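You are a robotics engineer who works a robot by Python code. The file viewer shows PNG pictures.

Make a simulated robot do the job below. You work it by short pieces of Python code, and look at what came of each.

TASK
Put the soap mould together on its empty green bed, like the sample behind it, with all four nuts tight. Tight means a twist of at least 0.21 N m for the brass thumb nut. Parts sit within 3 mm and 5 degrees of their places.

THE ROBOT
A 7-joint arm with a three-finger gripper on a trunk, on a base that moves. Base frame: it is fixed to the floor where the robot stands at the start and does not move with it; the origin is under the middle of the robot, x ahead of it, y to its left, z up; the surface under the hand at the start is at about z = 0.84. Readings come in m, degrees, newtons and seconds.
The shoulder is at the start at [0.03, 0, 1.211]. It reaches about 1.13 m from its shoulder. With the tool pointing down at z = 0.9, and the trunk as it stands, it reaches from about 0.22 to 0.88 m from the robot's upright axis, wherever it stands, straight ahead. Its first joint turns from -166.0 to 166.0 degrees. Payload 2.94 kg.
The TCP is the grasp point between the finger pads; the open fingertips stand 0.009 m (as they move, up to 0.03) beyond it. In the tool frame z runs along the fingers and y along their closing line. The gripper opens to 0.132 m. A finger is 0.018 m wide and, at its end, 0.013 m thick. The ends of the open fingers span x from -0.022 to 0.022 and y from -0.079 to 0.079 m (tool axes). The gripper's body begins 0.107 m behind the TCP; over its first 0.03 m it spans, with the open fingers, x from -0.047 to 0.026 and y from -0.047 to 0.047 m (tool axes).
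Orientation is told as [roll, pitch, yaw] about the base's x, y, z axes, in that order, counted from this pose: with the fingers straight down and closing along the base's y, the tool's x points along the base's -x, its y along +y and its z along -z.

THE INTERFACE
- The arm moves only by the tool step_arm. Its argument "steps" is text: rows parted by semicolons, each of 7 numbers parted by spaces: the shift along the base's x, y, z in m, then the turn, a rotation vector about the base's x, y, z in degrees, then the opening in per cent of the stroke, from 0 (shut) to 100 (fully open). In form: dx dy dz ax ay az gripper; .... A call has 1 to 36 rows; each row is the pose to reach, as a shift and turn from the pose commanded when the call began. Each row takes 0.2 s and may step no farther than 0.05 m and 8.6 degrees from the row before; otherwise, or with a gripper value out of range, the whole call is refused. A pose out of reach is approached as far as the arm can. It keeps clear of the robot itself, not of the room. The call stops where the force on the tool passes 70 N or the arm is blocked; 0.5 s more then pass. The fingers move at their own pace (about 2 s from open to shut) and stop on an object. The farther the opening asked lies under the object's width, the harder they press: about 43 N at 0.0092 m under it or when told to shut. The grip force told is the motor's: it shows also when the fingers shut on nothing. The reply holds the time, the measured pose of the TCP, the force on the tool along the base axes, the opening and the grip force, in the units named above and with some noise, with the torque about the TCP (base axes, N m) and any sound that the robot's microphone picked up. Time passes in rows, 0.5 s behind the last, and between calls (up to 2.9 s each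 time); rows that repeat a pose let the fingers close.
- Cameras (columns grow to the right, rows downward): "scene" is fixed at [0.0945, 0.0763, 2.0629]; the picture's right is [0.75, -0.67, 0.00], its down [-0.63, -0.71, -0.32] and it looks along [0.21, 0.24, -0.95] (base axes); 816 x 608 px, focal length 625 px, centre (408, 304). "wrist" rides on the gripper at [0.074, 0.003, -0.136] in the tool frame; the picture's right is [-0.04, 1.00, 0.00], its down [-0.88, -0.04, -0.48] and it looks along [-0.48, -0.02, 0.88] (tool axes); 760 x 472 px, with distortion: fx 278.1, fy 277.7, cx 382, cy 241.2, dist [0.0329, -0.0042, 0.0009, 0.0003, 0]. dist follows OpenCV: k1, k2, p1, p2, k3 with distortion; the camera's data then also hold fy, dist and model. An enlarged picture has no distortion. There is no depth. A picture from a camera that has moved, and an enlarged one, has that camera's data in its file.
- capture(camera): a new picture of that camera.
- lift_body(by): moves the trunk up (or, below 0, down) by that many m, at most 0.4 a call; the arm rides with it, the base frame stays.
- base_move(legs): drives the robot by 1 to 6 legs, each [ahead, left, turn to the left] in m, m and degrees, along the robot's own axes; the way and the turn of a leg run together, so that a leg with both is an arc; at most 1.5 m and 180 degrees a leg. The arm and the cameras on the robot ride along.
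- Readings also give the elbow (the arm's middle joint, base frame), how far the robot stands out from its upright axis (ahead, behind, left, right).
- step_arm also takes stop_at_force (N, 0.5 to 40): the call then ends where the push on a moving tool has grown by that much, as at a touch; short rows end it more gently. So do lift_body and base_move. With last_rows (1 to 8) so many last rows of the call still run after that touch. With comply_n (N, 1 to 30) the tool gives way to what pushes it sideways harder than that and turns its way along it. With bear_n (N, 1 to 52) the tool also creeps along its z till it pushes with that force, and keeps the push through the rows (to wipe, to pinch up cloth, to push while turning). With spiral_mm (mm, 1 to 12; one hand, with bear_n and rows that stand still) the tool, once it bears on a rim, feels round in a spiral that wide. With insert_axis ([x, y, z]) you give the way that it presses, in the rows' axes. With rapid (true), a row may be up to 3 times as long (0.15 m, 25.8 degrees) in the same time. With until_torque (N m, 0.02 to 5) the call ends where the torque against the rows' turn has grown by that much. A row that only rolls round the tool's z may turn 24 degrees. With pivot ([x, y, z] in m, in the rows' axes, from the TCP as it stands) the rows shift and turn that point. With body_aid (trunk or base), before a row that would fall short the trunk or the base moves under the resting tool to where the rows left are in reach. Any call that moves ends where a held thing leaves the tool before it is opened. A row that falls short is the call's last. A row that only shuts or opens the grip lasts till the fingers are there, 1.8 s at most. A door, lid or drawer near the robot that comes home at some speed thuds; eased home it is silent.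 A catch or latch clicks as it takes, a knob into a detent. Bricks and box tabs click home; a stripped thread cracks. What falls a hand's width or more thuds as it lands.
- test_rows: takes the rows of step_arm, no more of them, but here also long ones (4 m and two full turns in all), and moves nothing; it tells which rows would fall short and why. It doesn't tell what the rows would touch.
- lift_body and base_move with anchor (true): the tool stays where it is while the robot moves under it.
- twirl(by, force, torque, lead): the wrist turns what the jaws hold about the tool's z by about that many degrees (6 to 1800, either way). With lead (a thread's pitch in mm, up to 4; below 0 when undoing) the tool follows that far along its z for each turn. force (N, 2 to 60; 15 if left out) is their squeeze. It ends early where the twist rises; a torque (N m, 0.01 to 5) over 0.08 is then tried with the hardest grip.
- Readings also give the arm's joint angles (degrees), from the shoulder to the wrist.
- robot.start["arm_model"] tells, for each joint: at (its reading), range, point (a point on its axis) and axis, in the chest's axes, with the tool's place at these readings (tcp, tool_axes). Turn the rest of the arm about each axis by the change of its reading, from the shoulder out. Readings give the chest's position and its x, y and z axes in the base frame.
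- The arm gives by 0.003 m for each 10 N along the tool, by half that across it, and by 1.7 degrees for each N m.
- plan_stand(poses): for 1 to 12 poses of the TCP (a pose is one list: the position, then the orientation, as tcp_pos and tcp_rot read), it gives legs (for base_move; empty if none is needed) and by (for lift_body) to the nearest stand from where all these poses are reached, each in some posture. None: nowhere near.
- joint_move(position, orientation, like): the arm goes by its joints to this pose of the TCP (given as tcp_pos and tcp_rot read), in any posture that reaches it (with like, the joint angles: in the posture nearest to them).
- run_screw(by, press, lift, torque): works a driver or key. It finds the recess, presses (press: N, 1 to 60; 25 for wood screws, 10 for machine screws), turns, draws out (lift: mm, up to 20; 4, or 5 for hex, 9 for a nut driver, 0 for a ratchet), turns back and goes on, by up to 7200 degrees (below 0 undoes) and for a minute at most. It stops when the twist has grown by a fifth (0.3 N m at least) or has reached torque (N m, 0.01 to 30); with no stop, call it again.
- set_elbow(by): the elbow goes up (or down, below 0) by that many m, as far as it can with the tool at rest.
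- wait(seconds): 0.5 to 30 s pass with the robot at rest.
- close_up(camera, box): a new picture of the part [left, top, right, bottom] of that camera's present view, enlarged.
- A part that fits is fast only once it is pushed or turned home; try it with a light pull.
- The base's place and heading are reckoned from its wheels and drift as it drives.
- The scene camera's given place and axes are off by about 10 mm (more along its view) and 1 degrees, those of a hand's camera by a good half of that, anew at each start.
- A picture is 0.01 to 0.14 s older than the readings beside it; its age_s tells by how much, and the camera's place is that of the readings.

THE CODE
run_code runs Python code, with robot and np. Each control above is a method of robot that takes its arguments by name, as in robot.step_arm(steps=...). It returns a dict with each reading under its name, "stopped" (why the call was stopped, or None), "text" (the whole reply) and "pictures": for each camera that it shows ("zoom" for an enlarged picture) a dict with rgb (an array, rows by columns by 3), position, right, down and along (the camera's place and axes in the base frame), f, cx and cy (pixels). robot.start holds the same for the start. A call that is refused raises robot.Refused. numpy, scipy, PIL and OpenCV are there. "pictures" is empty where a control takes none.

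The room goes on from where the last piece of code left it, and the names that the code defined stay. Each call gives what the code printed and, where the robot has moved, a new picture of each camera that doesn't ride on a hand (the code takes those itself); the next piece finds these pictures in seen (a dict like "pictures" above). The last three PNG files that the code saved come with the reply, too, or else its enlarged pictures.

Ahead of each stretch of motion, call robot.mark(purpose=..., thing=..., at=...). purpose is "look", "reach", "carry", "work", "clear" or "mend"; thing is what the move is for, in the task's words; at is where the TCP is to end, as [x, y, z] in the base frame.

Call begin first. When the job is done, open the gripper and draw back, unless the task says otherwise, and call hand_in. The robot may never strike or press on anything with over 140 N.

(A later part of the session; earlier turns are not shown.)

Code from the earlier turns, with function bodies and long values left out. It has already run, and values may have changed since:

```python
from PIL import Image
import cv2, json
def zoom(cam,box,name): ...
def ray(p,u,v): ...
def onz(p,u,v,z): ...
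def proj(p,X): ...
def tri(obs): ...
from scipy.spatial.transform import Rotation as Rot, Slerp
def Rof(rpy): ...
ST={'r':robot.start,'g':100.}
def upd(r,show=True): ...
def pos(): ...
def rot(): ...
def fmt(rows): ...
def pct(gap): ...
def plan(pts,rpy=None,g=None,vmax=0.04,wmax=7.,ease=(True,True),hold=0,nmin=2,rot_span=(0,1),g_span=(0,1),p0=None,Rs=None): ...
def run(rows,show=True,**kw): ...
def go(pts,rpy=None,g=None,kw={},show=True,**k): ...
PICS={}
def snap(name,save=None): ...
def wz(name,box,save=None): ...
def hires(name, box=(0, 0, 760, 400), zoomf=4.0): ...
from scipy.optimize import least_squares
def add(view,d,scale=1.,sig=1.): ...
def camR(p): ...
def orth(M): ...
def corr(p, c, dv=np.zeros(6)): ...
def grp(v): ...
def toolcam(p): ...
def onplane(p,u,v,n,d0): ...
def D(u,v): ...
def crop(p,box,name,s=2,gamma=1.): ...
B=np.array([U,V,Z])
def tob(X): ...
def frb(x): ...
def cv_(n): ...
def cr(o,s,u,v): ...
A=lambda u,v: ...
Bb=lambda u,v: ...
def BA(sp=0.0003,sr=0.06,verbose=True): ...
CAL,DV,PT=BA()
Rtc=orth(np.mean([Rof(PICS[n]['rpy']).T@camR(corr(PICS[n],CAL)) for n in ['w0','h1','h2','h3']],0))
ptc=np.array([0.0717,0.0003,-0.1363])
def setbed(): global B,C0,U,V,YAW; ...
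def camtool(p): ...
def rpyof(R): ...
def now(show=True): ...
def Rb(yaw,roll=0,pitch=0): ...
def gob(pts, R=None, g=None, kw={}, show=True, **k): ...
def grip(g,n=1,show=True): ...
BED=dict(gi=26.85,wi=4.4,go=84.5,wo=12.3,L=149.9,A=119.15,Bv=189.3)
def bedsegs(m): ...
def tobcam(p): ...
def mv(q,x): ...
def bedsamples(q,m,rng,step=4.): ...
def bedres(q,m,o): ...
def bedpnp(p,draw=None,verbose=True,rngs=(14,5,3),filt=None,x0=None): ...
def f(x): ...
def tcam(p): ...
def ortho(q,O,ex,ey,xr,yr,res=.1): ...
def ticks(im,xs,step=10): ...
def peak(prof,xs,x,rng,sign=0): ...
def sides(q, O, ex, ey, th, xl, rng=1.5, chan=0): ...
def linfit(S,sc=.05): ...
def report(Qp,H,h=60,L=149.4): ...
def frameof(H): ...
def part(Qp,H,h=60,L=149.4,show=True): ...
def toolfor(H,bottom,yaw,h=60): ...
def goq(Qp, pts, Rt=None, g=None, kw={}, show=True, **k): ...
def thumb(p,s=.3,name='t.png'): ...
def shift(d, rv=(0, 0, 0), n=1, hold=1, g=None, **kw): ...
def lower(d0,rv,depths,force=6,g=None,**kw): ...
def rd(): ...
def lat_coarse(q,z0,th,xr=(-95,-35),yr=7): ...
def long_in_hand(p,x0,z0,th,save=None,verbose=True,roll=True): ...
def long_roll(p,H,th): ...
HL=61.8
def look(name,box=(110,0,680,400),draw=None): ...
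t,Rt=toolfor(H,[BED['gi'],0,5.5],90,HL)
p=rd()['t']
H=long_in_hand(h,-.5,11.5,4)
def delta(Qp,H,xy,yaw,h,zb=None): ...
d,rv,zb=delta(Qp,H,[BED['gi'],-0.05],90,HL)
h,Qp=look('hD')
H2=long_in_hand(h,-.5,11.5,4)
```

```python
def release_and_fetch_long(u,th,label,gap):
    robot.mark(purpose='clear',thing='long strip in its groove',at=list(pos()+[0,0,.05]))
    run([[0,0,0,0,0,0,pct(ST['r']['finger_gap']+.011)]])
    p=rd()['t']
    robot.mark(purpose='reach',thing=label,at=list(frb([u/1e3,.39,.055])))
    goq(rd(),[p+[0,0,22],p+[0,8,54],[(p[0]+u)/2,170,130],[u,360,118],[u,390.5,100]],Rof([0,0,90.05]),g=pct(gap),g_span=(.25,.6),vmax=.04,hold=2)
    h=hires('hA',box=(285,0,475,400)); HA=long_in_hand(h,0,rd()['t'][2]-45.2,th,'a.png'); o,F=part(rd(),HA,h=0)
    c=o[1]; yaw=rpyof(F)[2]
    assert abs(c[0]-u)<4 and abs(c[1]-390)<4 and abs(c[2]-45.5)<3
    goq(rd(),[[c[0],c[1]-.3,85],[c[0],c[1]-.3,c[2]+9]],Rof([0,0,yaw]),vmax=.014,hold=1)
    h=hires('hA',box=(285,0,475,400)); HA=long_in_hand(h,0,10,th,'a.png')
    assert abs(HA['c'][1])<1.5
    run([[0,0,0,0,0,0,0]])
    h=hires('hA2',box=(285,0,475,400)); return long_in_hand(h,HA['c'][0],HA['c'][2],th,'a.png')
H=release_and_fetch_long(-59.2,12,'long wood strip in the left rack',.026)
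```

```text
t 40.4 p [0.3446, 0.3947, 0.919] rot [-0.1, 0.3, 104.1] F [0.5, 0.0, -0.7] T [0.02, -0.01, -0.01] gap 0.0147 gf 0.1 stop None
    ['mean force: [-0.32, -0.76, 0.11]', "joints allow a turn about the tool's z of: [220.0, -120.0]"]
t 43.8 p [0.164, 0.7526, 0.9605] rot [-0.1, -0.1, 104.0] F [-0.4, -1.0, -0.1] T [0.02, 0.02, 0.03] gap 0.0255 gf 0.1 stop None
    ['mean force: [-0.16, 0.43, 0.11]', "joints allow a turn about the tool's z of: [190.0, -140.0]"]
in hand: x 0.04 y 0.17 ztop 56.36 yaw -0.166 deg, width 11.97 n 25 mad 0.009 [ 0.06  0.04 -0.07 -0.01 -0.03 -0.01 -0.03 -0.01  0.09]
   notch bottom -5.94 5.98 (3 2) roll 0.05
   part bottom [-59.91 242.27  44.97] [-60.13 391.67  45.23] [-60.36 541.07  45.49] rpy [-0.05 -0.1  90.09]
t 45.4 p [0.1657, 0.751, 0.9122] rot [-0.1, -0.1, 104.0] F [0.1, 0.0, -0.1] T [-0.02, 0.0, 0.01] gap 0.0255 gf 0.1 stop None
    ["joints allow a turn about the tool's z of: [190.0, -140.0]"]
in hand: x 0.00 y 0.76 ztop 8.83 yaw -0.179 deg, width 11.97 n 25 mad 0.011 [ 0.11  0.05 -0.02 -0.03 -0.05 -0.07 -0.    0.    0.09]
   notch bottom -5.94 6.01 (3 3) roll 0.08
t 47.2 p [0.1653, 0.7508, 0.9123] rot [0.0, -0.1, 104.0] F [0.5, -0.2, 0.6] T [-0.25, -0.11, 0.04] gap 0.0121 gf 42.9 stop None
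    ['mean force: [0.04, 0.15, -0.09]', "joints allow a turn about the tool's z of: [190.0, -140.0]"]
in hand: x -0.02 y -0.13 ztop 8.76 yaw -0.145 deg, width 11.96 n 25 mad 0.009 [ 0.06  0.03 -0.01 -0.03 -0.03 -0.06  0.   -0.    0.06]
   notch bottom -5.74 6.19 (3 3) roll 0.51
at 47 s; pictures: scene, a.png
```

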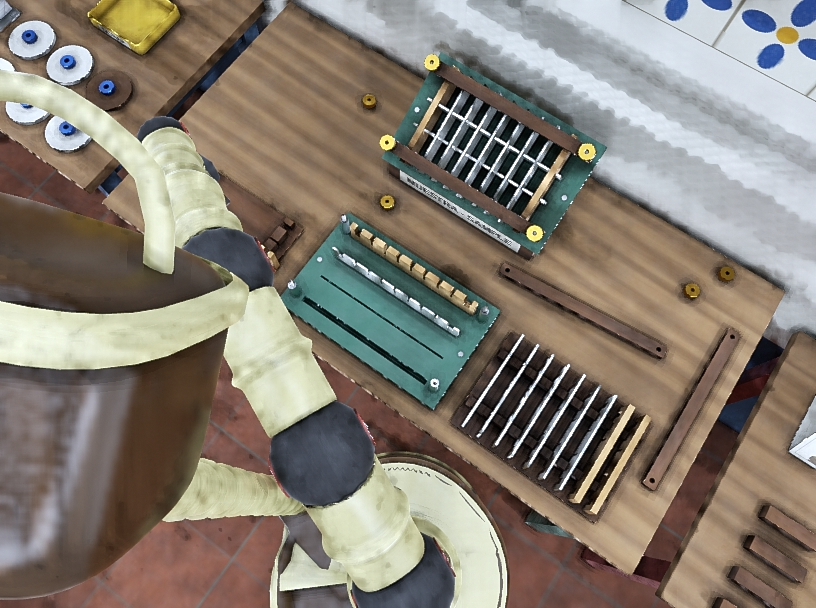

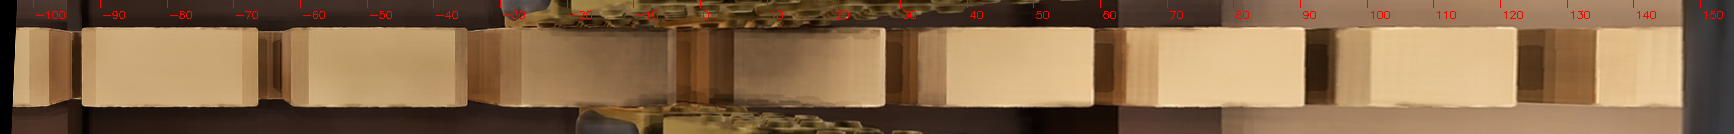

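```python
robot.mark(purpose='carry',thing='long wood strip to the near groove of the bed',at=list(frb([-.0846,0,.059])))
H['roll']=np.radians(.8)
t,Rt=toolfor(H,[-BED['go'],0,6],90,HL); p=rd()['t']
goq(rd(),[p+[0,0,20],p+[0,0,55],[p[0],365,156],[-68,220,162],[-82,40,160],[t[0],t[1]+1.5,135],t+[0,0,20],t],Rt,vmax=.035,hold=2)
h,Qp=look('hB',box=(30,0,600,400),draw='a.png'); H=long_in_hand(h,0,8.8,12); part(Qp,H,HL);
print(delta(Qp,H,[-BED['go'],0],90,HL))
```

```text
t 51.3 p [0.2345, 0.3677, 0.9341] rot [-0.5, 0.0, 104.0] F [0.2, -0.3, -1.6] T [-0.01, -0.02, 0.03] gap 0.0121 gf 42.5 stop None
    ['mean force: [-0.15, -0.07, -1.42]', "joints allow a turn about the tool's z of: [210.0, -130.0]"]
pnp n 139 inl 134 mad 0.06 corr [ 0.92  1.42 -0.44  0.09 -0.08 -0.02 -0.18] sd [0.2  0.73 0.15 0.09 0.05 0.02] 
   tool [-84.53   0.49  75.88] [-0.7   0.02 89.85]
in hand: x -0.02 y -0.13 ztop 8.78 yaw -0.112 deg, width 11.95 n 25 mad 0.009 [ 0.08  0.03 -0.   -0.04 -0.04 -0.07 -0.01  0.01  0.1 ]
   notch bottom -5.72 6.25 (5 6) roll 0.61
   part bottom [ -84.3  -148.92    5.35] [-84.19   0.48   5.31] [-84.08 149.88   5.27] rpy [-0.1   0.02 89.96]
(array([-0.3265, -0.5053,  0.0005]), array([0.0169, 0.0969, 0.041 ]), np.float64(5.31060246458803))
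at 51 s; pictures: scene, a.png
```

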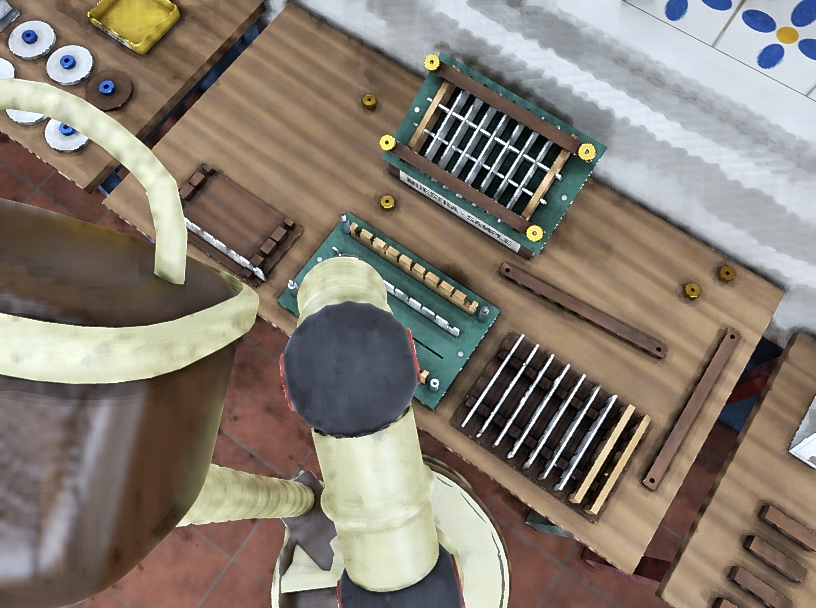

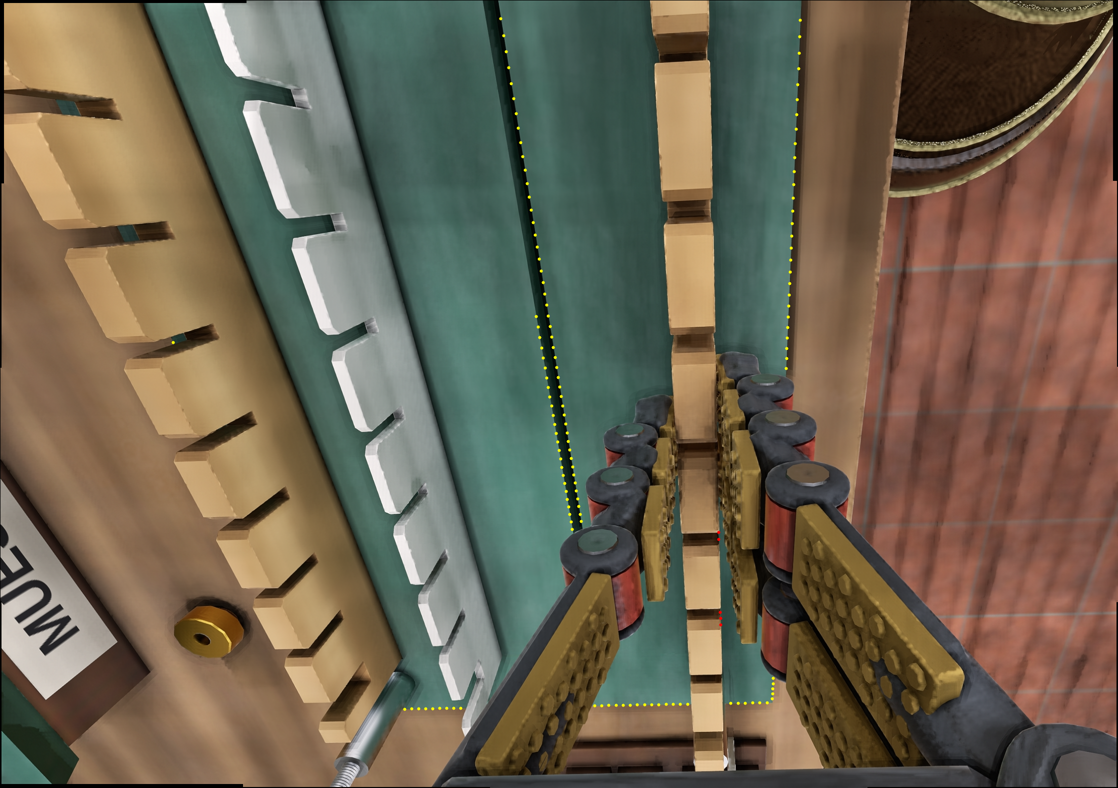

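```python
def bedpnp(p,draw=None,verbose=True,rngs=(14,5,3),filt=None,x0=None,sig=.3):
    q0=tobcam(corr(p,CAL)); x=np.r_[np.zeros(6),-.3] if x0 is None else np.r_[x0,-.3]
    for rng in rngs:
        o=bedsamples(mv(q0,x),BED,rng)
        if filt: o=o[filt(o)]
        sg=sig if rng<10 else 1.5
        f=lambda x:np.r_[(bedres(mv(q0,x),BED,o)+x[6])/sg,x[:3]/1.5,x[3:6]/0.12,(x[6]+.3)/.15]
        s=least_squares(f,x,loss='cauchy',f_scale=1.5); x=s.x
    q=mv(q0,x); r=s.fun[:len(o)]*sg
    Rt=camR(q)@Rtc.T; t=q['position']-Rt@ptc*1e3
    if verbose: print('pnp n',len(o),'inl',(np.abs(r)<.6).sum(),'mad %.2f'%np.median(np.abs(r)),'corr',np.round(x,2),'sd',np.round(np.sqrt(np.diag(np.linalg.inv(s.jac.T@s.jac)))[:6],2),'\n   tool',np.round(t,2),np.round(rpyof(Rt),2))
    if draw:
        im=q['rgb'].copy()
        for oo,rr in zip(o,r): cv2.circle(im,(int(oo[2]),int(oo[3])),3,(255,255,0) if abs(rr)<.6 else (255,0,0),-1)
        Image.fromarray(im).resize((im.shape[1]//2,im.shape[0]//2)).save(draw)
    q['o']=o;q['t']=t;q['Rt']=Rt;q['x']=x
    return q
Qp=bedpnp(PICS['hB']); part(Qp,H,HL)
d,rv,zb=delta(Qp,H,[-BED['go'],0],90,HL); print(d,rv)
shift([d[0]*.7,d[1]*.5,-3.0],rv,n=2,hold=2)
h,Qp=look('hC',box=(110,0,500,400)); part(Qp,H,HL); thumb(h,.15); print(delta(Qp,H,[-BED['go'],0],90,HL))
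```

```text
pnp n 136 inl 133 mad 0.05 corr [ 0.97  1.27 -0.43  0.11 -0.07 -0.01 -0.23] sd [0.07 0.23 0.05 0.03 0.02 0.01] 
   tool [-84.52   0.38  75.92] [-0.69 -0.   89.85]
   part bottom [ -84.28 -149.      5.35] [-84.2    0.4    5.35] [-84.11 149.8    5.35] rpy [-0.08 -0.   89.97]
[-0.3364 -0.3975  0.0004] [-0.0009  0.0828  0.0328]
t 52.2 p [0.2329, 0.3675, 0.9301] rot [-0.5, 0.0, 104.0] F [0.1, -0.7, -2.1] T [-0.01, 0.02, -0.01] gap 0.0121 gf 42.7 stop None
    ['mean force: [0.11, 0.1, -1.72]', "joints allow a turn about the tool's z of: [210.0, -130.0]"]
   moved [-1.6  0.2 -4. ] [0. 0. 0.]
pnp n 135 inl 135 mad 0.05 corr [-0.12  1.09  0.62  0.07 -0.01 -0.05 -0.24] sd [0.06 0.2  0.04 0.02 0.02 0.01] 
   tool [-85.14   0.31  72.43] [-0.7   0.03 89.87]
   part bottom [ -84.85 -149.11    1.94] [-84.8    0.29   1.85] [-84.75 149.69   1.77] rpy [-0.1   0.03 89.98]
(array([ 0.2841, -0.3342,  0.0005]), array([0.0318, 0.0959, 0.0179]), np.float64(1.8537990922674936))
at 52 s; pictures: scene, t.png
```

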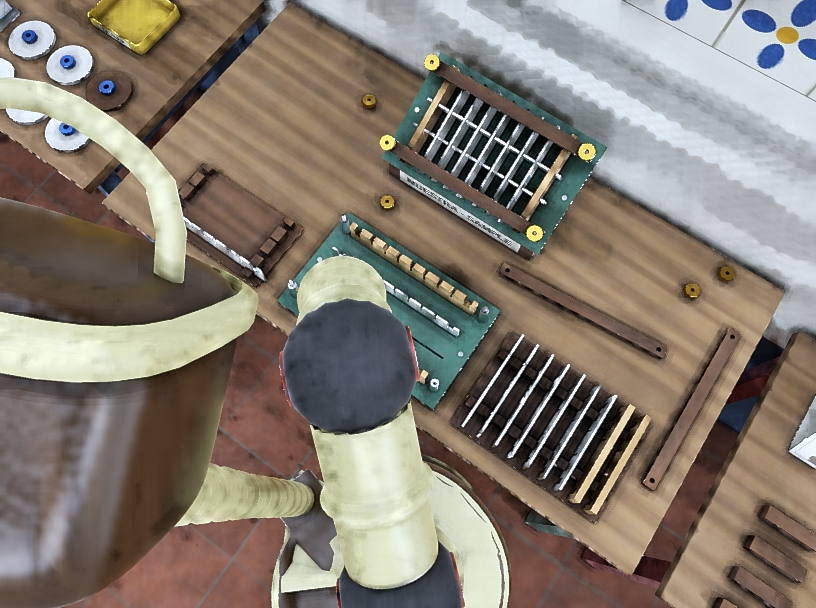

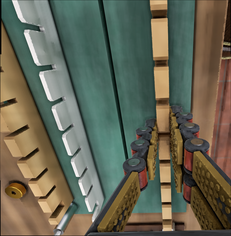

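```python
lower([0.15,-0.3],[0,0,0],[0.8,1.8,3,4.5,6.5,9,11,12.5,14,15.5,17,18.5],force=6)
h,Qp=look('hD',box=(110,0,500,400)); H2=long_in_hand(h,0,8.8,12); part(Qp,H2,HL); thumb(h,.15)
```

```text
t 55.3 p [0.2343, 0.3663, 0.9172] rot [-0.5, -0.1, 104.1] F [0.1, 0.7, -0.7] T [0.17, 0.08, 0.08] gap 0.0121 gf 42.4 stop stopped in row 12: the force on the tool changed by as much as was asked; the commanded pose now lies on the row's line, as far along as the tool got
    ["joints allow a turn about the tool's z of: [210.0, -130.0]", "stopped in row 12: the force on the tool changed by as much as was asked; the commanded pose now lies on the row's line, as far along as the tool got"]
   moved [  1.07  -1.5  -12.9 ]
pnp n 133 inl 128 mad 0.05 corr [ 0.71  0.56 -0.46  0.08 -0.06 -0.09 -0.25] sd [0.06 0.19 0.04 0.02 0.02 0.01] 
   tool [-84.67  -0.2   58.32] [-0.68 -0.03 89.92]
in hand: x 0.05 y -0.11 ztop 8.59 yaw -0.095 deg, width 11.94 n 25 mad 0.006 [-0.01  0.   -0.01 -0.    0.02 -0.03  0.05  0.01 -0.03]
   notch bottom -5.75 6.20 (4 5) roll 0.52
   part bottom [ -84.26 -149.62  -12.15] [-84.29  -0.22 -12.07] [-84.32 149.18 -11.99] rpy [-0.16 -0.03 90.01]
at 55 s; pictures: scene, t.png
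```

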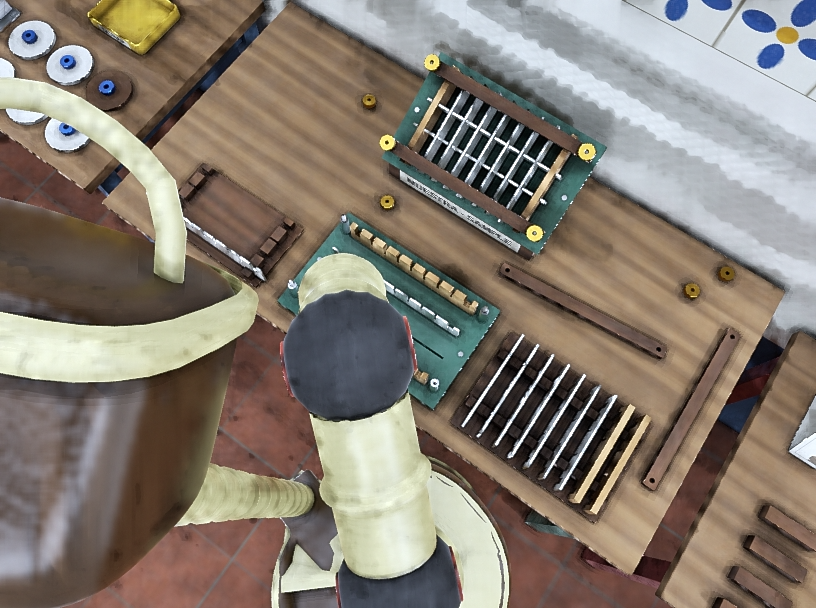

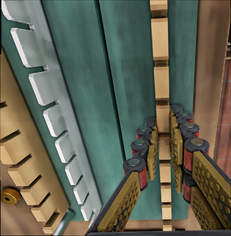

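```python
H=release_and_fetch_long(-97.7,4,'long white strip in the left rack',.020)
```

```text
t 56.1 p [0.2343, 0.3668, 0.9165] rot [-0.5, 0.0, 104.0] F [-0.6, 0.5, -0.3] T [0.0, 0.0, -0.01] gap 0.0233 gf 0.1 stop None
    ['mean force: [-0.08, -0.17, 0.1]', "joints allow a turn about the tool's z of: [210.0, -130.0]"]
t 60.8 p [0.1325, 0.7257, 0.9731] rot [-0.2, 0.1, 104.0] F [0.0, -0.1, -0.2] T [0.02, 0.01, -0.04] gap 0.0201 gf 0.0 stop None
    ["out of reach, approached as far as the arm can: row 13 (row 13: the arm would meet the robot's body; short by 0.01 m and 0.0 degrees)", "joints allow a turn about the tool's z of: [190.0, -150.0]"]
in hand: x 2.95 y 0.56 ztop 68.92 yaw -0.159 deg, width 4.04 n 25 mad 0.016 [ 0.44 -0.01 -0.09  0.19 -0.01  0.01 -0.  ]
   notch bottom -2.27 2.23 (27 30) roll -0.04
   part bottom [-97.28 220.72  45.54] [-97.49 370.12  45.28] [-97.69 519.52  45.01] rpy [-0.24  0.1  90.08]
Traceback (most recent call last):
  File "code40", line 2, in <module>
    H=release_and_fetch_long(-97.7,4,'long white strip in the left rack',.020)
  File "code36", line 10, in release_and_fetch_long
    assert abs(c[0]-u)<4 and abs(c[1]-390)<4 and abs(c[2]-45.5)<3
           ^^^^^^^^^^^^^^^^^^^^^^^^^^^^^^^^^^^^^^^^^^^^^^^^^^^^^^
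AssertionError
at 61 s; pictures: scene, a.png
```

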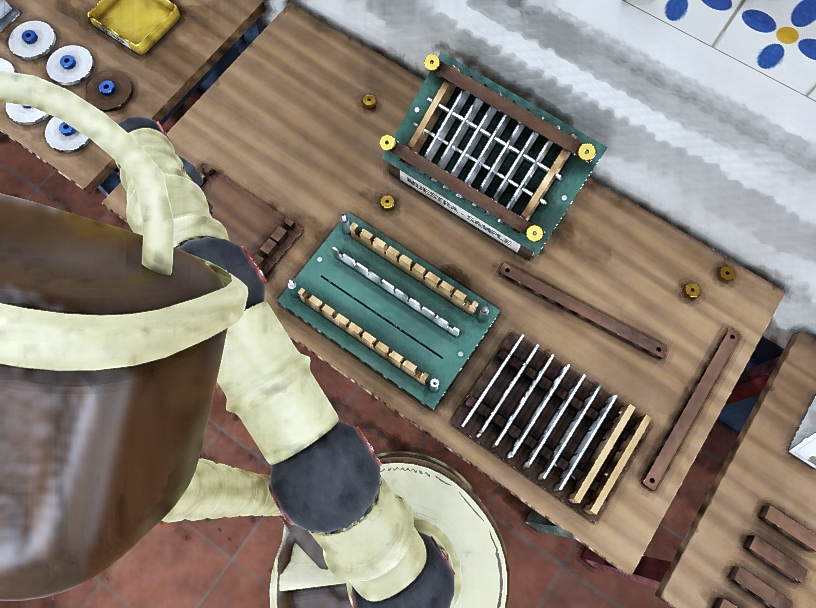

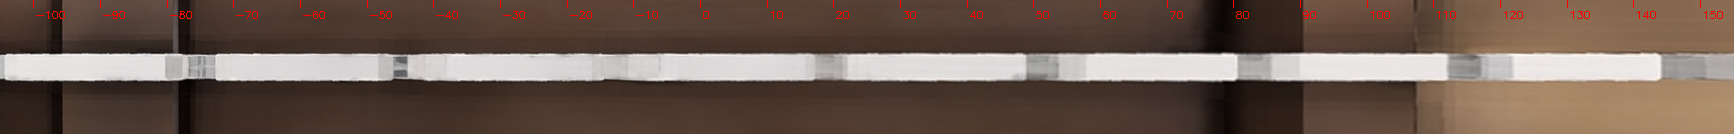

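```python
print(ST['r']['text']); print(rd()['t'])
def testq(Qp,pts,Rt=None,**k):
    rows=plan([frb(np.array(x)/1e3) for x in pts],None if Rt is None else rpyof(B.T@Rt),None,p0=frb(Qp['t']/1e3),Rs=B.T@Qp['Rt'],**k)
    return robot.test_rows(steps=fmt(rows))['text']
for v in(390.5,385,380):
    print(v,testq(rd(),[[-97.6,v,95],[-97.6,v,54.5]],Rof([0,0,90.08]),vmax=.014))
```

```text
t: 60.8
tcp_pos: [0.1325, 0.7257, 0.9731]
tcp_rot: [-0.2, 0.1, 104.0]
wrist_force: [0.0, -0.1, -0.2]
ft_torque: [0.02, 0.01, -0.04]
finger_gap: 0.0201
grasp_force: 0.0
joint angles: [-82.1, 40.7, 20.9, 63.5, -0.3, 54.5, -21.7]
elbow: [0.0803, 0.3595, 1.4509]
out of reach, approached as far as the arm can: row 13 (row 13: the arm would meet the robot's body; short by 0.01 m and 0.0 degrees)
joints allow a turn about the tool's z of: [190.0, -150.0]
trunk travel left (down, up): [-0.275, 0.265]
robot x, y, heading: [0.0019, -0.0029, 0.1]
stands out: [0.27, 0.27, 0.781, 0.27]
chest position: [0.0024, 0.0086, 1.2102]
chest axes: [[1.0, 0.0001, -0.0014], [-0.0001, 1.0, -0.0071], [0.0014, 0.0071, 1.0]]
[-97.1581 373.1864 114.1932]
390.5 would fall short: row 2, 3, 4, 5, 6, 7, 8 (row 2: the arm would meet the robot's body; short by 0.003 m and 0.0 degrees; the last pose is in reach with the trunk moved by -0.1 m; with body_aid the robot looks for a place from which the rows are in reach)
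385 would fall short: row 4, 5, 6, 7 (row 4: the arm would meet the robot's body; short by 0.012 m and 0.0 degrees; the last pose is in reach with the trunk moved by -0.05 m; with body_aid the robot looks for a place from which the rows are in reach)
380 would fall short: row 6 (row 6: the arm would meet the robot's body; short by 0.009 m and 0.0 degrees; another posture of the arm reaches the last pose; with body_aid the robot looks for a place from which the rows are in reach)
at 61 s; pictures: scene
```

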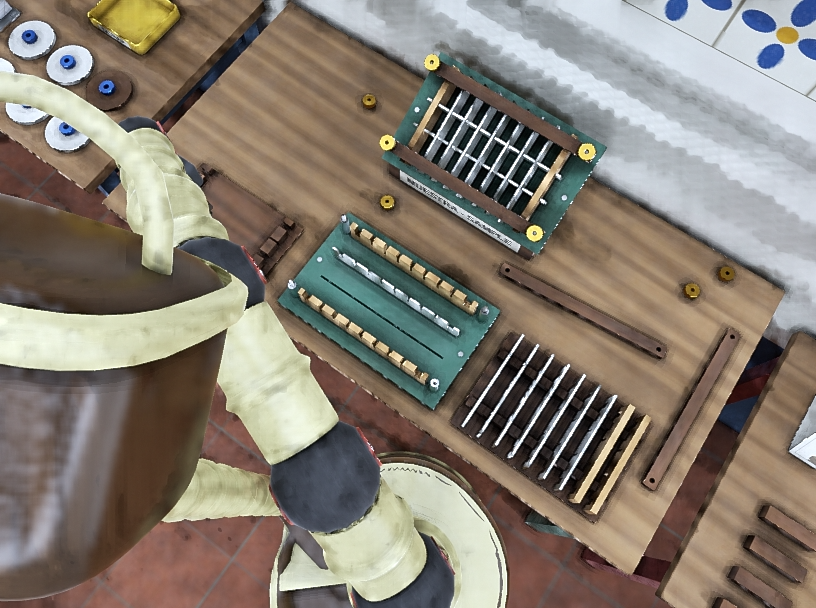

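```python
upd(robot.lift_body(by=-0.11,anchor=True)); print(ST['r']['text']); print(rd()['t'])
print(testq(rd(),[[-97.6,390.5,95],[-97.6,390.5,54.5]],Rof([0,0,90.08]),vmax=.014))
print(testq(rd(),[[-97.6,390.5,95],[-97.6,390.5,54.5],[-97.6,390.5,100],[-60,370,110],[-30,250,110],[-27,0,110],[-27,0,60]],Rof([0,0,90.08]),vmax=.03))
```

```text
t 63.2 p [0.1321, 0.7249, 0.9721] rot [-0.2, 0.1, 104.0] F [0.5, 0.3, 0.0] T [-0.01, 0.04, 0.01] gap 0.0201 gf 0.0 stop None
t: 63.2
tcp_pos: [0.1321, 0.7249, 0.9721]
tcp_rot: [-0.2, 0.1, 104.0]
wrist_force: [0.5, 0.3, 0.0]
ft_torque: [-0.01, 0.04, 0.01]
finger_gap: 0.0201
grasp_force: 0.0
joint angles: [-82.1, 35.0, 18.6, 61.7, -0.3, 64.3, -21.8]
elbow: [0.0747, 0.3293, 1.3863]
trunk travel left (down, up): [-0.165, 0.375]
robot x, y, heading: [0.0019, -0.0029, 0.1]
stands out: [0.27, 0.27, 0.777, 0.27]
chest position: [0.0018, 0.0072, 1.1036]
chest axes: [[1.0, 0.0, -0.0013], [0.0, 1.0, -0.0065], [0.0013, 0.0065, 1.0]]
[-97.7407 372.5077 113.1932]
every row is in reach
every row is in reach
at 63 s; pictures: scene
```

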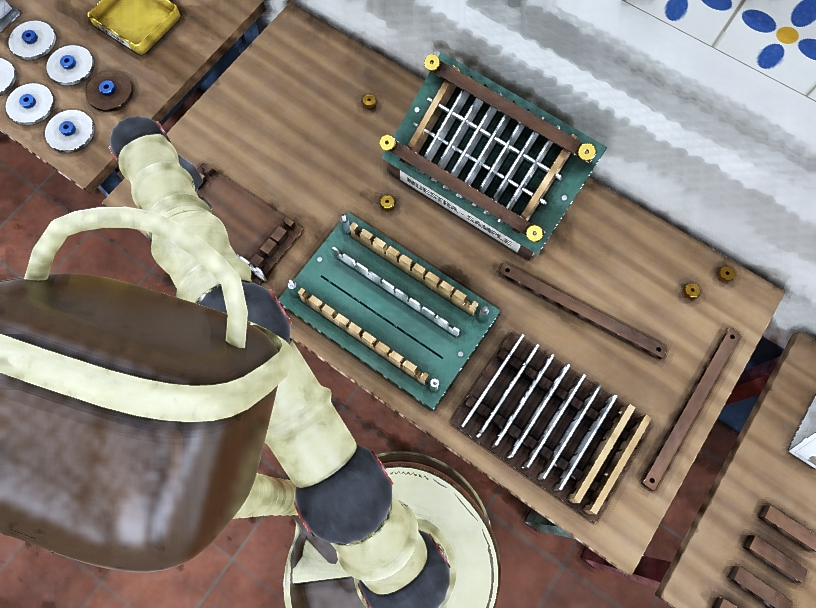

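```python
h=hires('hA',box=(285,0,475,400)); HA=long_in_hand(h,-18,68,4,'a.png'); o,F=part(rd(),HA,h=0); c=o[1]
assert abs(c[0]+97.6)<2.5 and abs(c[1]-390.5)<3
goq(rd(),[[c[0],c[1]-2,92],[c[0],c[1]-.3,75],[c[0],c[1]-.3,c[2]+9]],Rof([0,0,rpyof(F)[2]]),vmax=.015,hold=1)
h=hires('hA',box=(285,0,475,400)); HA=long_in_hand(h,0,10,4,'a.png')
assert abs(HA['c'][1])<1.5
run([[0,0,0,0,0,0,0]])
h=hires('hA2',box=(285,0,475,400)); H=long_in_hand(h,HA['c'][0],HA['c'][2],4,'a.png')
```

```text
in hand: x -17.66 y 0.43 ztop 69.49 yaw -0.168 deg, width 4.02 n 25 mad 0.012 [-0.01 -0.02 -0.04  0.45  0.11  0.02 -0.03  0.06 -0.06]
   notch bottom -2.22 2.19 (12 25) roll -0.04
   part bottom [-97.67 240.65  43.93] [-97.9  390.05  43.67] [-98.13 539.45  43.41] rpy [-0.24  0.1  90.09]
t 64.9 p [0.1309, 0.7286, 0.9665] rot [-0.2, 0.0, 104.0] F [0.3, -1.3, 0.0] T [0.0, -0.01, -0.03] gap 0.0201 gf 0.0 stop stopped in row 3: the arm was blocked (arm near the robot's body); the commanded pose is now the measured one
    ["joints allow a turn about the tool's z of: [190.0, -150.0]", 'stops so far: 1', "stopped in row 3: the arm was blocked (arm near the robot's body); the commanded pose is now the measured one"]
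in hand: x -5.18 y 0.32 ztop 6.75 yaw -0.166 deg, width 2.87 n 17 mad 0.007 [-0.09  0.04 -0.01 -0.02  0.08  0.07 -0.13 -0.01]
   notch bottom -1.74 1.64 (30 33) roll -0.11
t 65.8 p [0.1293, 0.7302, 0.9661] rot [-0.1, 0.1, 104.0] F [-0.6, -0.3, -1.3] T [-0.05, -0.05, 0.03] gap 0.0005 gf 17.8 stop None
    ['mean force: [0.14, -0.04, 0.24]', "joints allow a turn about the tool's z of: [190.0, -150.0]", 'stops so far: 1']
in hand: x -0.05 y 7.54 ztop 2.46 yaw -1.315 deg, width 1.49 n 2 mad 0.000 [ 0.61  0.04 -0.24  0.01 -0.18 -0.03  0.08]
   notch bottom -2.62 3.09 (1 -0) roll 0.54
at 66 s; pictures: scene, a.png
```

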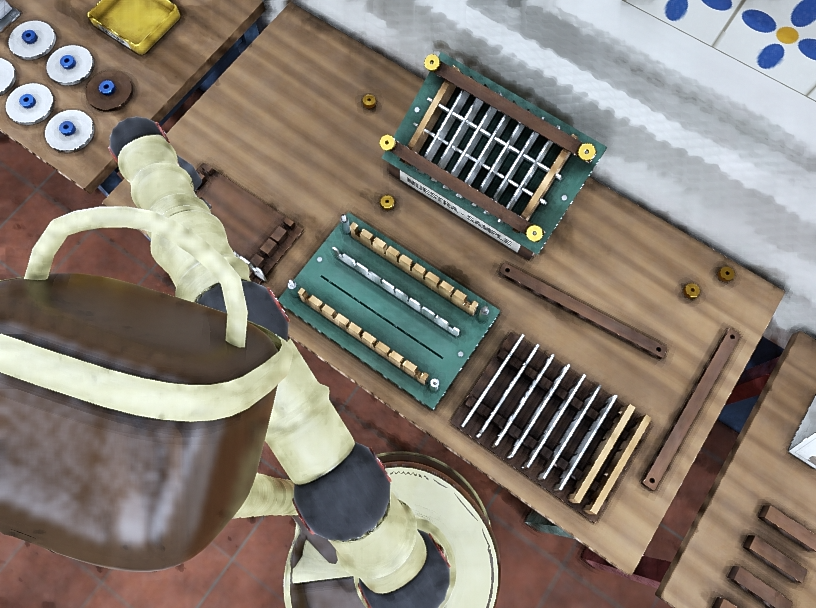

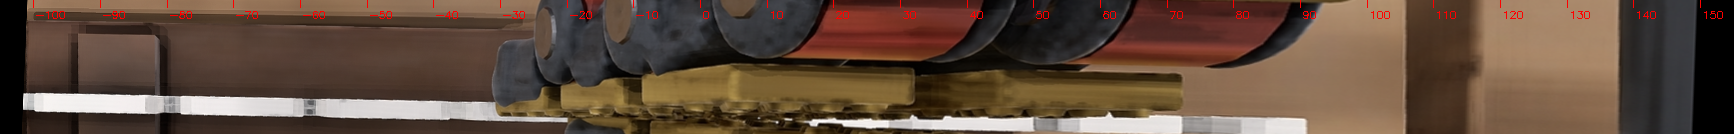

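```python
def run(rows,show=True,**kw):
    r=robot.step_arm(steps=fmt(rows),**kw); ST['g']=rows[-1][6]
    upd(r,show)
    if 'out of reach' in r['text'] or (r['stopped'] and not kw): raise RuntimeError('move fell short or was stopped')
    return r
robot.mark(purpose='mend',thing='long white strip in the left rack',at=list(pos()))
upd(robot.base_move(legs=[[0,0,15]],anchor=True)); print(ST['r']['text']); print(rd()['t'])
print(testq(rd(),[[-97.6,390.5,95],[-97.6,390.5,54.5],[-97.6,390.5,100],[-60,370,110],[-30,250,110],[-27,0,110],[-27,0,60]],Rof([0,0,90.08]),vmax=.03))
h=hires('hA',box=(285,0,475,400)); thumb(h,.4)
```

```text
t 68.7 p [0.1309, 0.7297, 0.9647] rot [-0.3, 0.0, 104.1] F [-1.1, -0.8, -0.6] T [0.0, 0.01, 0.0] gap 0.0005 gf 35.9 stop None
    ['stops so far: 1']
t: 68.7
tcp_pos: [0.1309, 0.7297, 0.9647]
tcp_rot: [-0.3, 0.0, 104.1]
wrist_force: [-1.1, -0.8, -0.6]
ft_torque: [0.0, 0.01, 0.0]
finger_gap: 0.0005
grasp_force: 35.9
joint angles: [-67.1, 34.7, 19.1, 62.4, -0.3, 63.2, -21.9]
elbow: [0.0764, 0.3397, 1.3831]
trunk travel left (down, up): [-0.168, 0.372]
robot x, y, heading: [0.0015, -0.002, 15.0]
stands out: [0.371, 0.281, 0.731, 0.27]
chest position: [0.0011, 0.007, 1.1033]
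chest axes: [[0.9659, 0.2587, -0.0029], [-0.2587, 0.9659, -0.0062], [0.0012, 0.0067, 1.0]]
stops so far: 1
[-97.7369 377.4554 105.7932]
every row is in reach
at 69 s; pictures: scene, t.png
```

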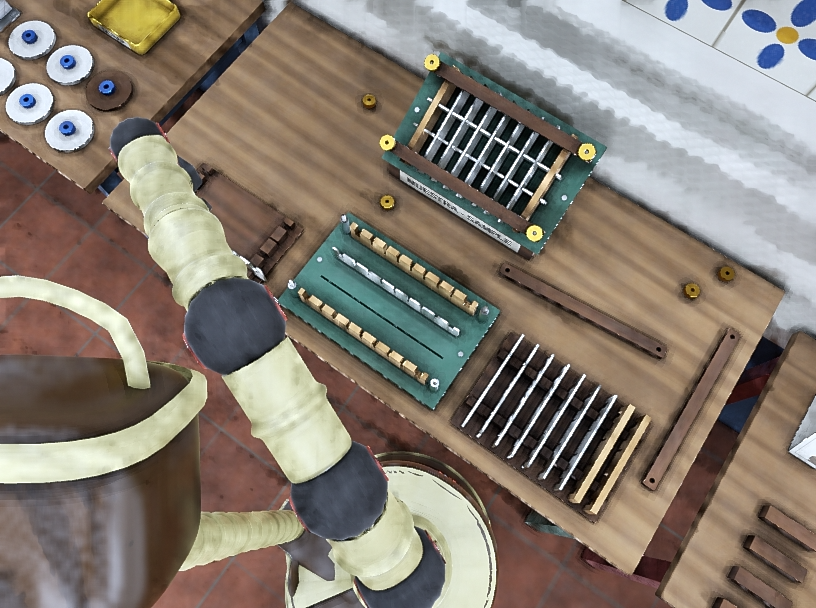

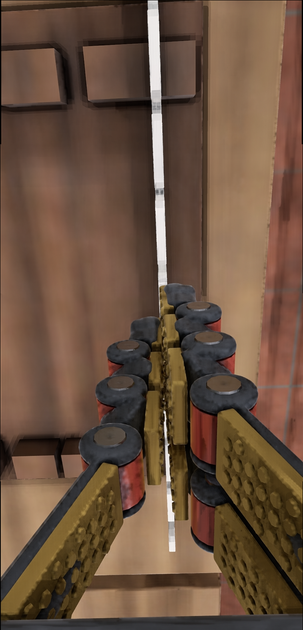

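```python
robot.mark(purpose='reach',thing='long white strip in the left rack',at=list(frb([-.0977,.39,.055])))
ST['g']=pct(.02)
goq(rd(),[[-97.7,390,93]],Rof([0,0,90.08]),vmax=.008,hold=2)
h=hires('hA',box=(285,0,475,400)); HA=long_in_hand(h,0,rd()['t'][2]-44.8,4,'a.png'); o,F=part(rd(),HA,h=0); c=o[1]
assert abs(c[0]+97.6)<5 and abs(c[1]-390.5)<5 and abs(c[2]-45)<3
goq(rd(),[[c[0],c[1]-.2,82],[c[0],c[1]-.2,c[2]+9]],Rof([0,0,rpyof(F)[2]]),vmax=.014,hold=1)
h=hires('hA',box=(285,0,475,400)); HA=long_in_hand(h,0,10,4,'a.png')
assert abs(HA['c'][1])<1.5
run([[0,0,0,0,0,0,0]])
h=hires('hA2',box=(285,0,475,400)); H=long_in_hand(h,HA['c'][0],HA['c'][2],4,'a.png')
```

```text
t 69.9 p [0.1291, 0.7427, 0.9538] rot [-0.2, 0.1, 104.0] F [-0.1, 0.3, 0.4] T [0.01, -0.01, -0.03] gap 0.0199 gf 0.0 stop None
    ['mean force: [-0.03, 0.17, -0.48]', "joints allow a turn about the tool's z of: [190.0, -150.0]", 'stops so far: 1']
in hand: x 0.01 y 1.07 ztop 50.11 yaw -0.120 deg, width 4.03 n 25 mad 0.009 [-0.03  0.01 -0.01  0.02  0.02  0.03 -0.03  0.21 -0.05]
   notch bottom -1.92 2.11 (25 28) roll 0.22
   part bottom [-97.11 241.    45.04] [-97.22 390.4   44.78] [-97.32 539.8   44.52] rpy [ 0.02  0.1  90.04]
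t 71.5 p [0.1274, 0.7429, 0.9119] rot [0.1, -0.2, 104.0] F [-0.4, 0.6, 0.4] T [0.0, -0.02, -0.01] gap 0.0199 gf 0.0 stop None
    ["joints allow a turn about the tool's z of: [190.0, -150.0]", 'stops so far: 1']
in hand: x -0.30 y -0.29 ztop 8.72 yaw -0.117 deg, width 4.02 n 25 mad 0.011 [ 0.23  0.11 -0.01 -0.29 -0.07 -0.11 -0.02  0.04  0.25]
   notch bottom -2.08 1.96 (27 32) roll -0.13
t 72.9 p [0.1286, 0.7425, 0.9118] rot [0.1, -0.1, 104.0] F [-0.4, 0.1, 0.2] T [0.0, -0.02, 0.01] gap 0.004 gf 40.5 stop None
    ['mean force: [0.2, -0.04, 0.19]', "joints allow a turn about the tool's z of: [190.0, -150.0]", 'stops so far: 1']
in hand: x -0.29 y 0.01 ztop 8.35 yaw -0.087 deg, width 4.02 n 25 mad 0.007 [ 0.08 -0.01 -0.05  0.15 -0.13 -0.15  0.05 -0.06  0.12]
   notch bottom -1.94 2.08 (28 29) roll 0.16
at 73 s; pictures: scene, a.png
```

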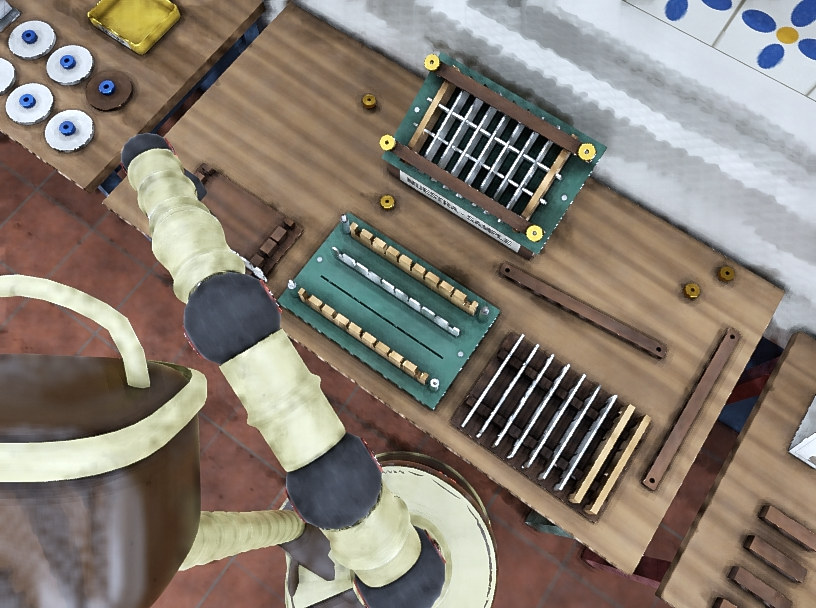

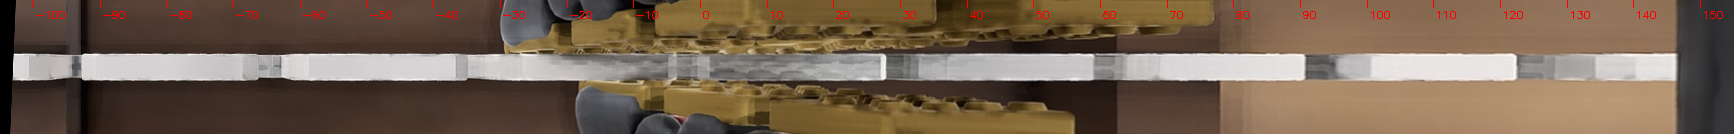

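```python
robot.mark(purpose='carry',thing='long white strip to the third groove of the bed',at=list(frb([-.0269,0,.058])))
t,Rt=toolfor(H,[-BED['gi'],0,6],90,HL); p=rd()['t']
goq(rd(),[p+[0,0,22],p+[8,-1,46],[-42,372,108],[-28,300,108],[t[0],40,102],[t[0],t[1]+3,t[2]+10],t],Rt,vmax=.04,hold=2)
h,Qp=look('hB',box=(30,0,730,400),draw='a.png'); H=long_in_hand(h,-.3,8.4,4); part(Qp,H,HL);
print(delta(Qp,H,[-BED['gi'],0],90,HL),rd()['t'])
```

```text
t 74.7 p [0.2172, 0.6779, 0.9629] rot [0.2, -0.3, 104.0] F [-0.1, 0.4, -2.9] T [-0.05, -0.04, 0.01] gap 0.0002 gf 35.9 stop stopped in row 7: the held thing left the tool; the commanded pose is now the measured one
    ["joints allow a turn about the tool's z of: [200.0, -140.0]", 'stops so far: 1', 'stopped in row 7: the held thing left the tool; the commanded pose is now the measured one']
Traceback (most recent call last):
  File "code46", line 4, in <module>
    goq(rd(),[p+[0,0,22],p+[8,-1,46],[-42,372,108],[-28,300,108],[t[0],40,102],[t[0],t[1]+3,t[2]+10],t],Rt,vmax=.04,hold=2)
    ~~~^^^^^^^^^^^^^^^^^^^^^^^^^^^^^^^^^^^^^^^^^^^^^^^^^^^^^^^^^^^^^^^^^^^^^^^^^^^^^^^^^^^^^^^^^^^^^^^^^^^^^^^^^^^^^^^^^^^^
  File "code25", line 26, in goq
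    return run(rows,show,**kw)
  File "code44", line 5, in run
    if 'out of reach' in r['text'] or (r['stopped'] and not kw): raise RuntimeError('move fell short or was stopped')
                                                                 ^^^^^^^^^^^^^^^^^^^^^^^^^^^^^^^^^^^^^^^^^^^^^^^^^^^^
RuntimeError: move fell short or was stopped
at 75 s; pictures: scene
```

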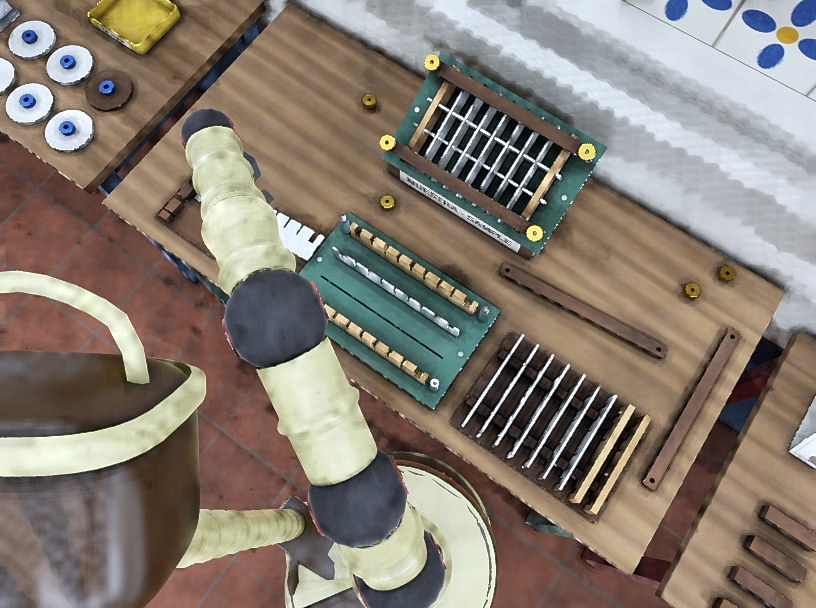

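```python
print(ST['r']['text']); print(rd()['t'])
zz=zoom('scene',[140,130,360,300],'a.png')
hm=hires('hm',box=(95,0,665,400)); crop(hm,(0,0,3000,3000),'b.png',.7); print(hm['rgb'].shape)
rows=plan([frb(np.array(x)/1e3) for x in [p+[0,0,22],p+[8,-1,46],[-42,372,108],[-28,300,108],[t[0],40,102],[t[0],t[1]+3,t[2]+10],t]],None,p0=frb(p/1e3),vmax=.04)
print(np.round(np.array(rows)[:8,:3]@B.T*1e3,1))
```

```text
t: 74.7
tcp_pos: [0.2172, 0.6779, 0.9629]
tcp_rot: [0.2, -0.3, 104.0]
wrist_force: [-0.1, 0.4, -2.9]
ft_torque: [-0.05, -0.04, 0.01]
finger_gap: 0.0002
grasp_force: 35.9
joint angles: [-59.1, 28.6, 22.2, 69.3, 0.5, 59.2, -30.2]
elbow: [0.1133, 0.3, 1.4062]
joints allow a turn about the tool's z of: [200.0, -140.0]
trunk travel left (down, up): [-0.168, 0.372]
robot x, y, heading: [0.0016, -0.002, 15.0]
stands out: [0.447, 0.281, 0.661, 0.27]
chest position: [0.002, 0.0107, 1.1032]
chest axes: [[0.9661, 0.2582, -0.0038], [-0.2582, 0.9661, -0.0086], [0.0015, 0.0093, 1.0]]
stops so far: 1
stopped in row 7: the held thing left the tool; the commanded pose is now the measured one
[-26.6317 306.2165 103.9932]
(1575, 2241, 3)
[[   0.     0.    12.3]
 [   3.    -0.2   37.1]
 [  31.8   -8.7   52.8]
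 [  62.1  -29.    55.1]
 [  67.4  -66.8   55.1]
 [  70.1 -105.    55.1]
 [  72.1 -143.3   54.9]
 [  72.7 -181.6   54.6]]
at 75 s; pictures: a.png, b.png
```

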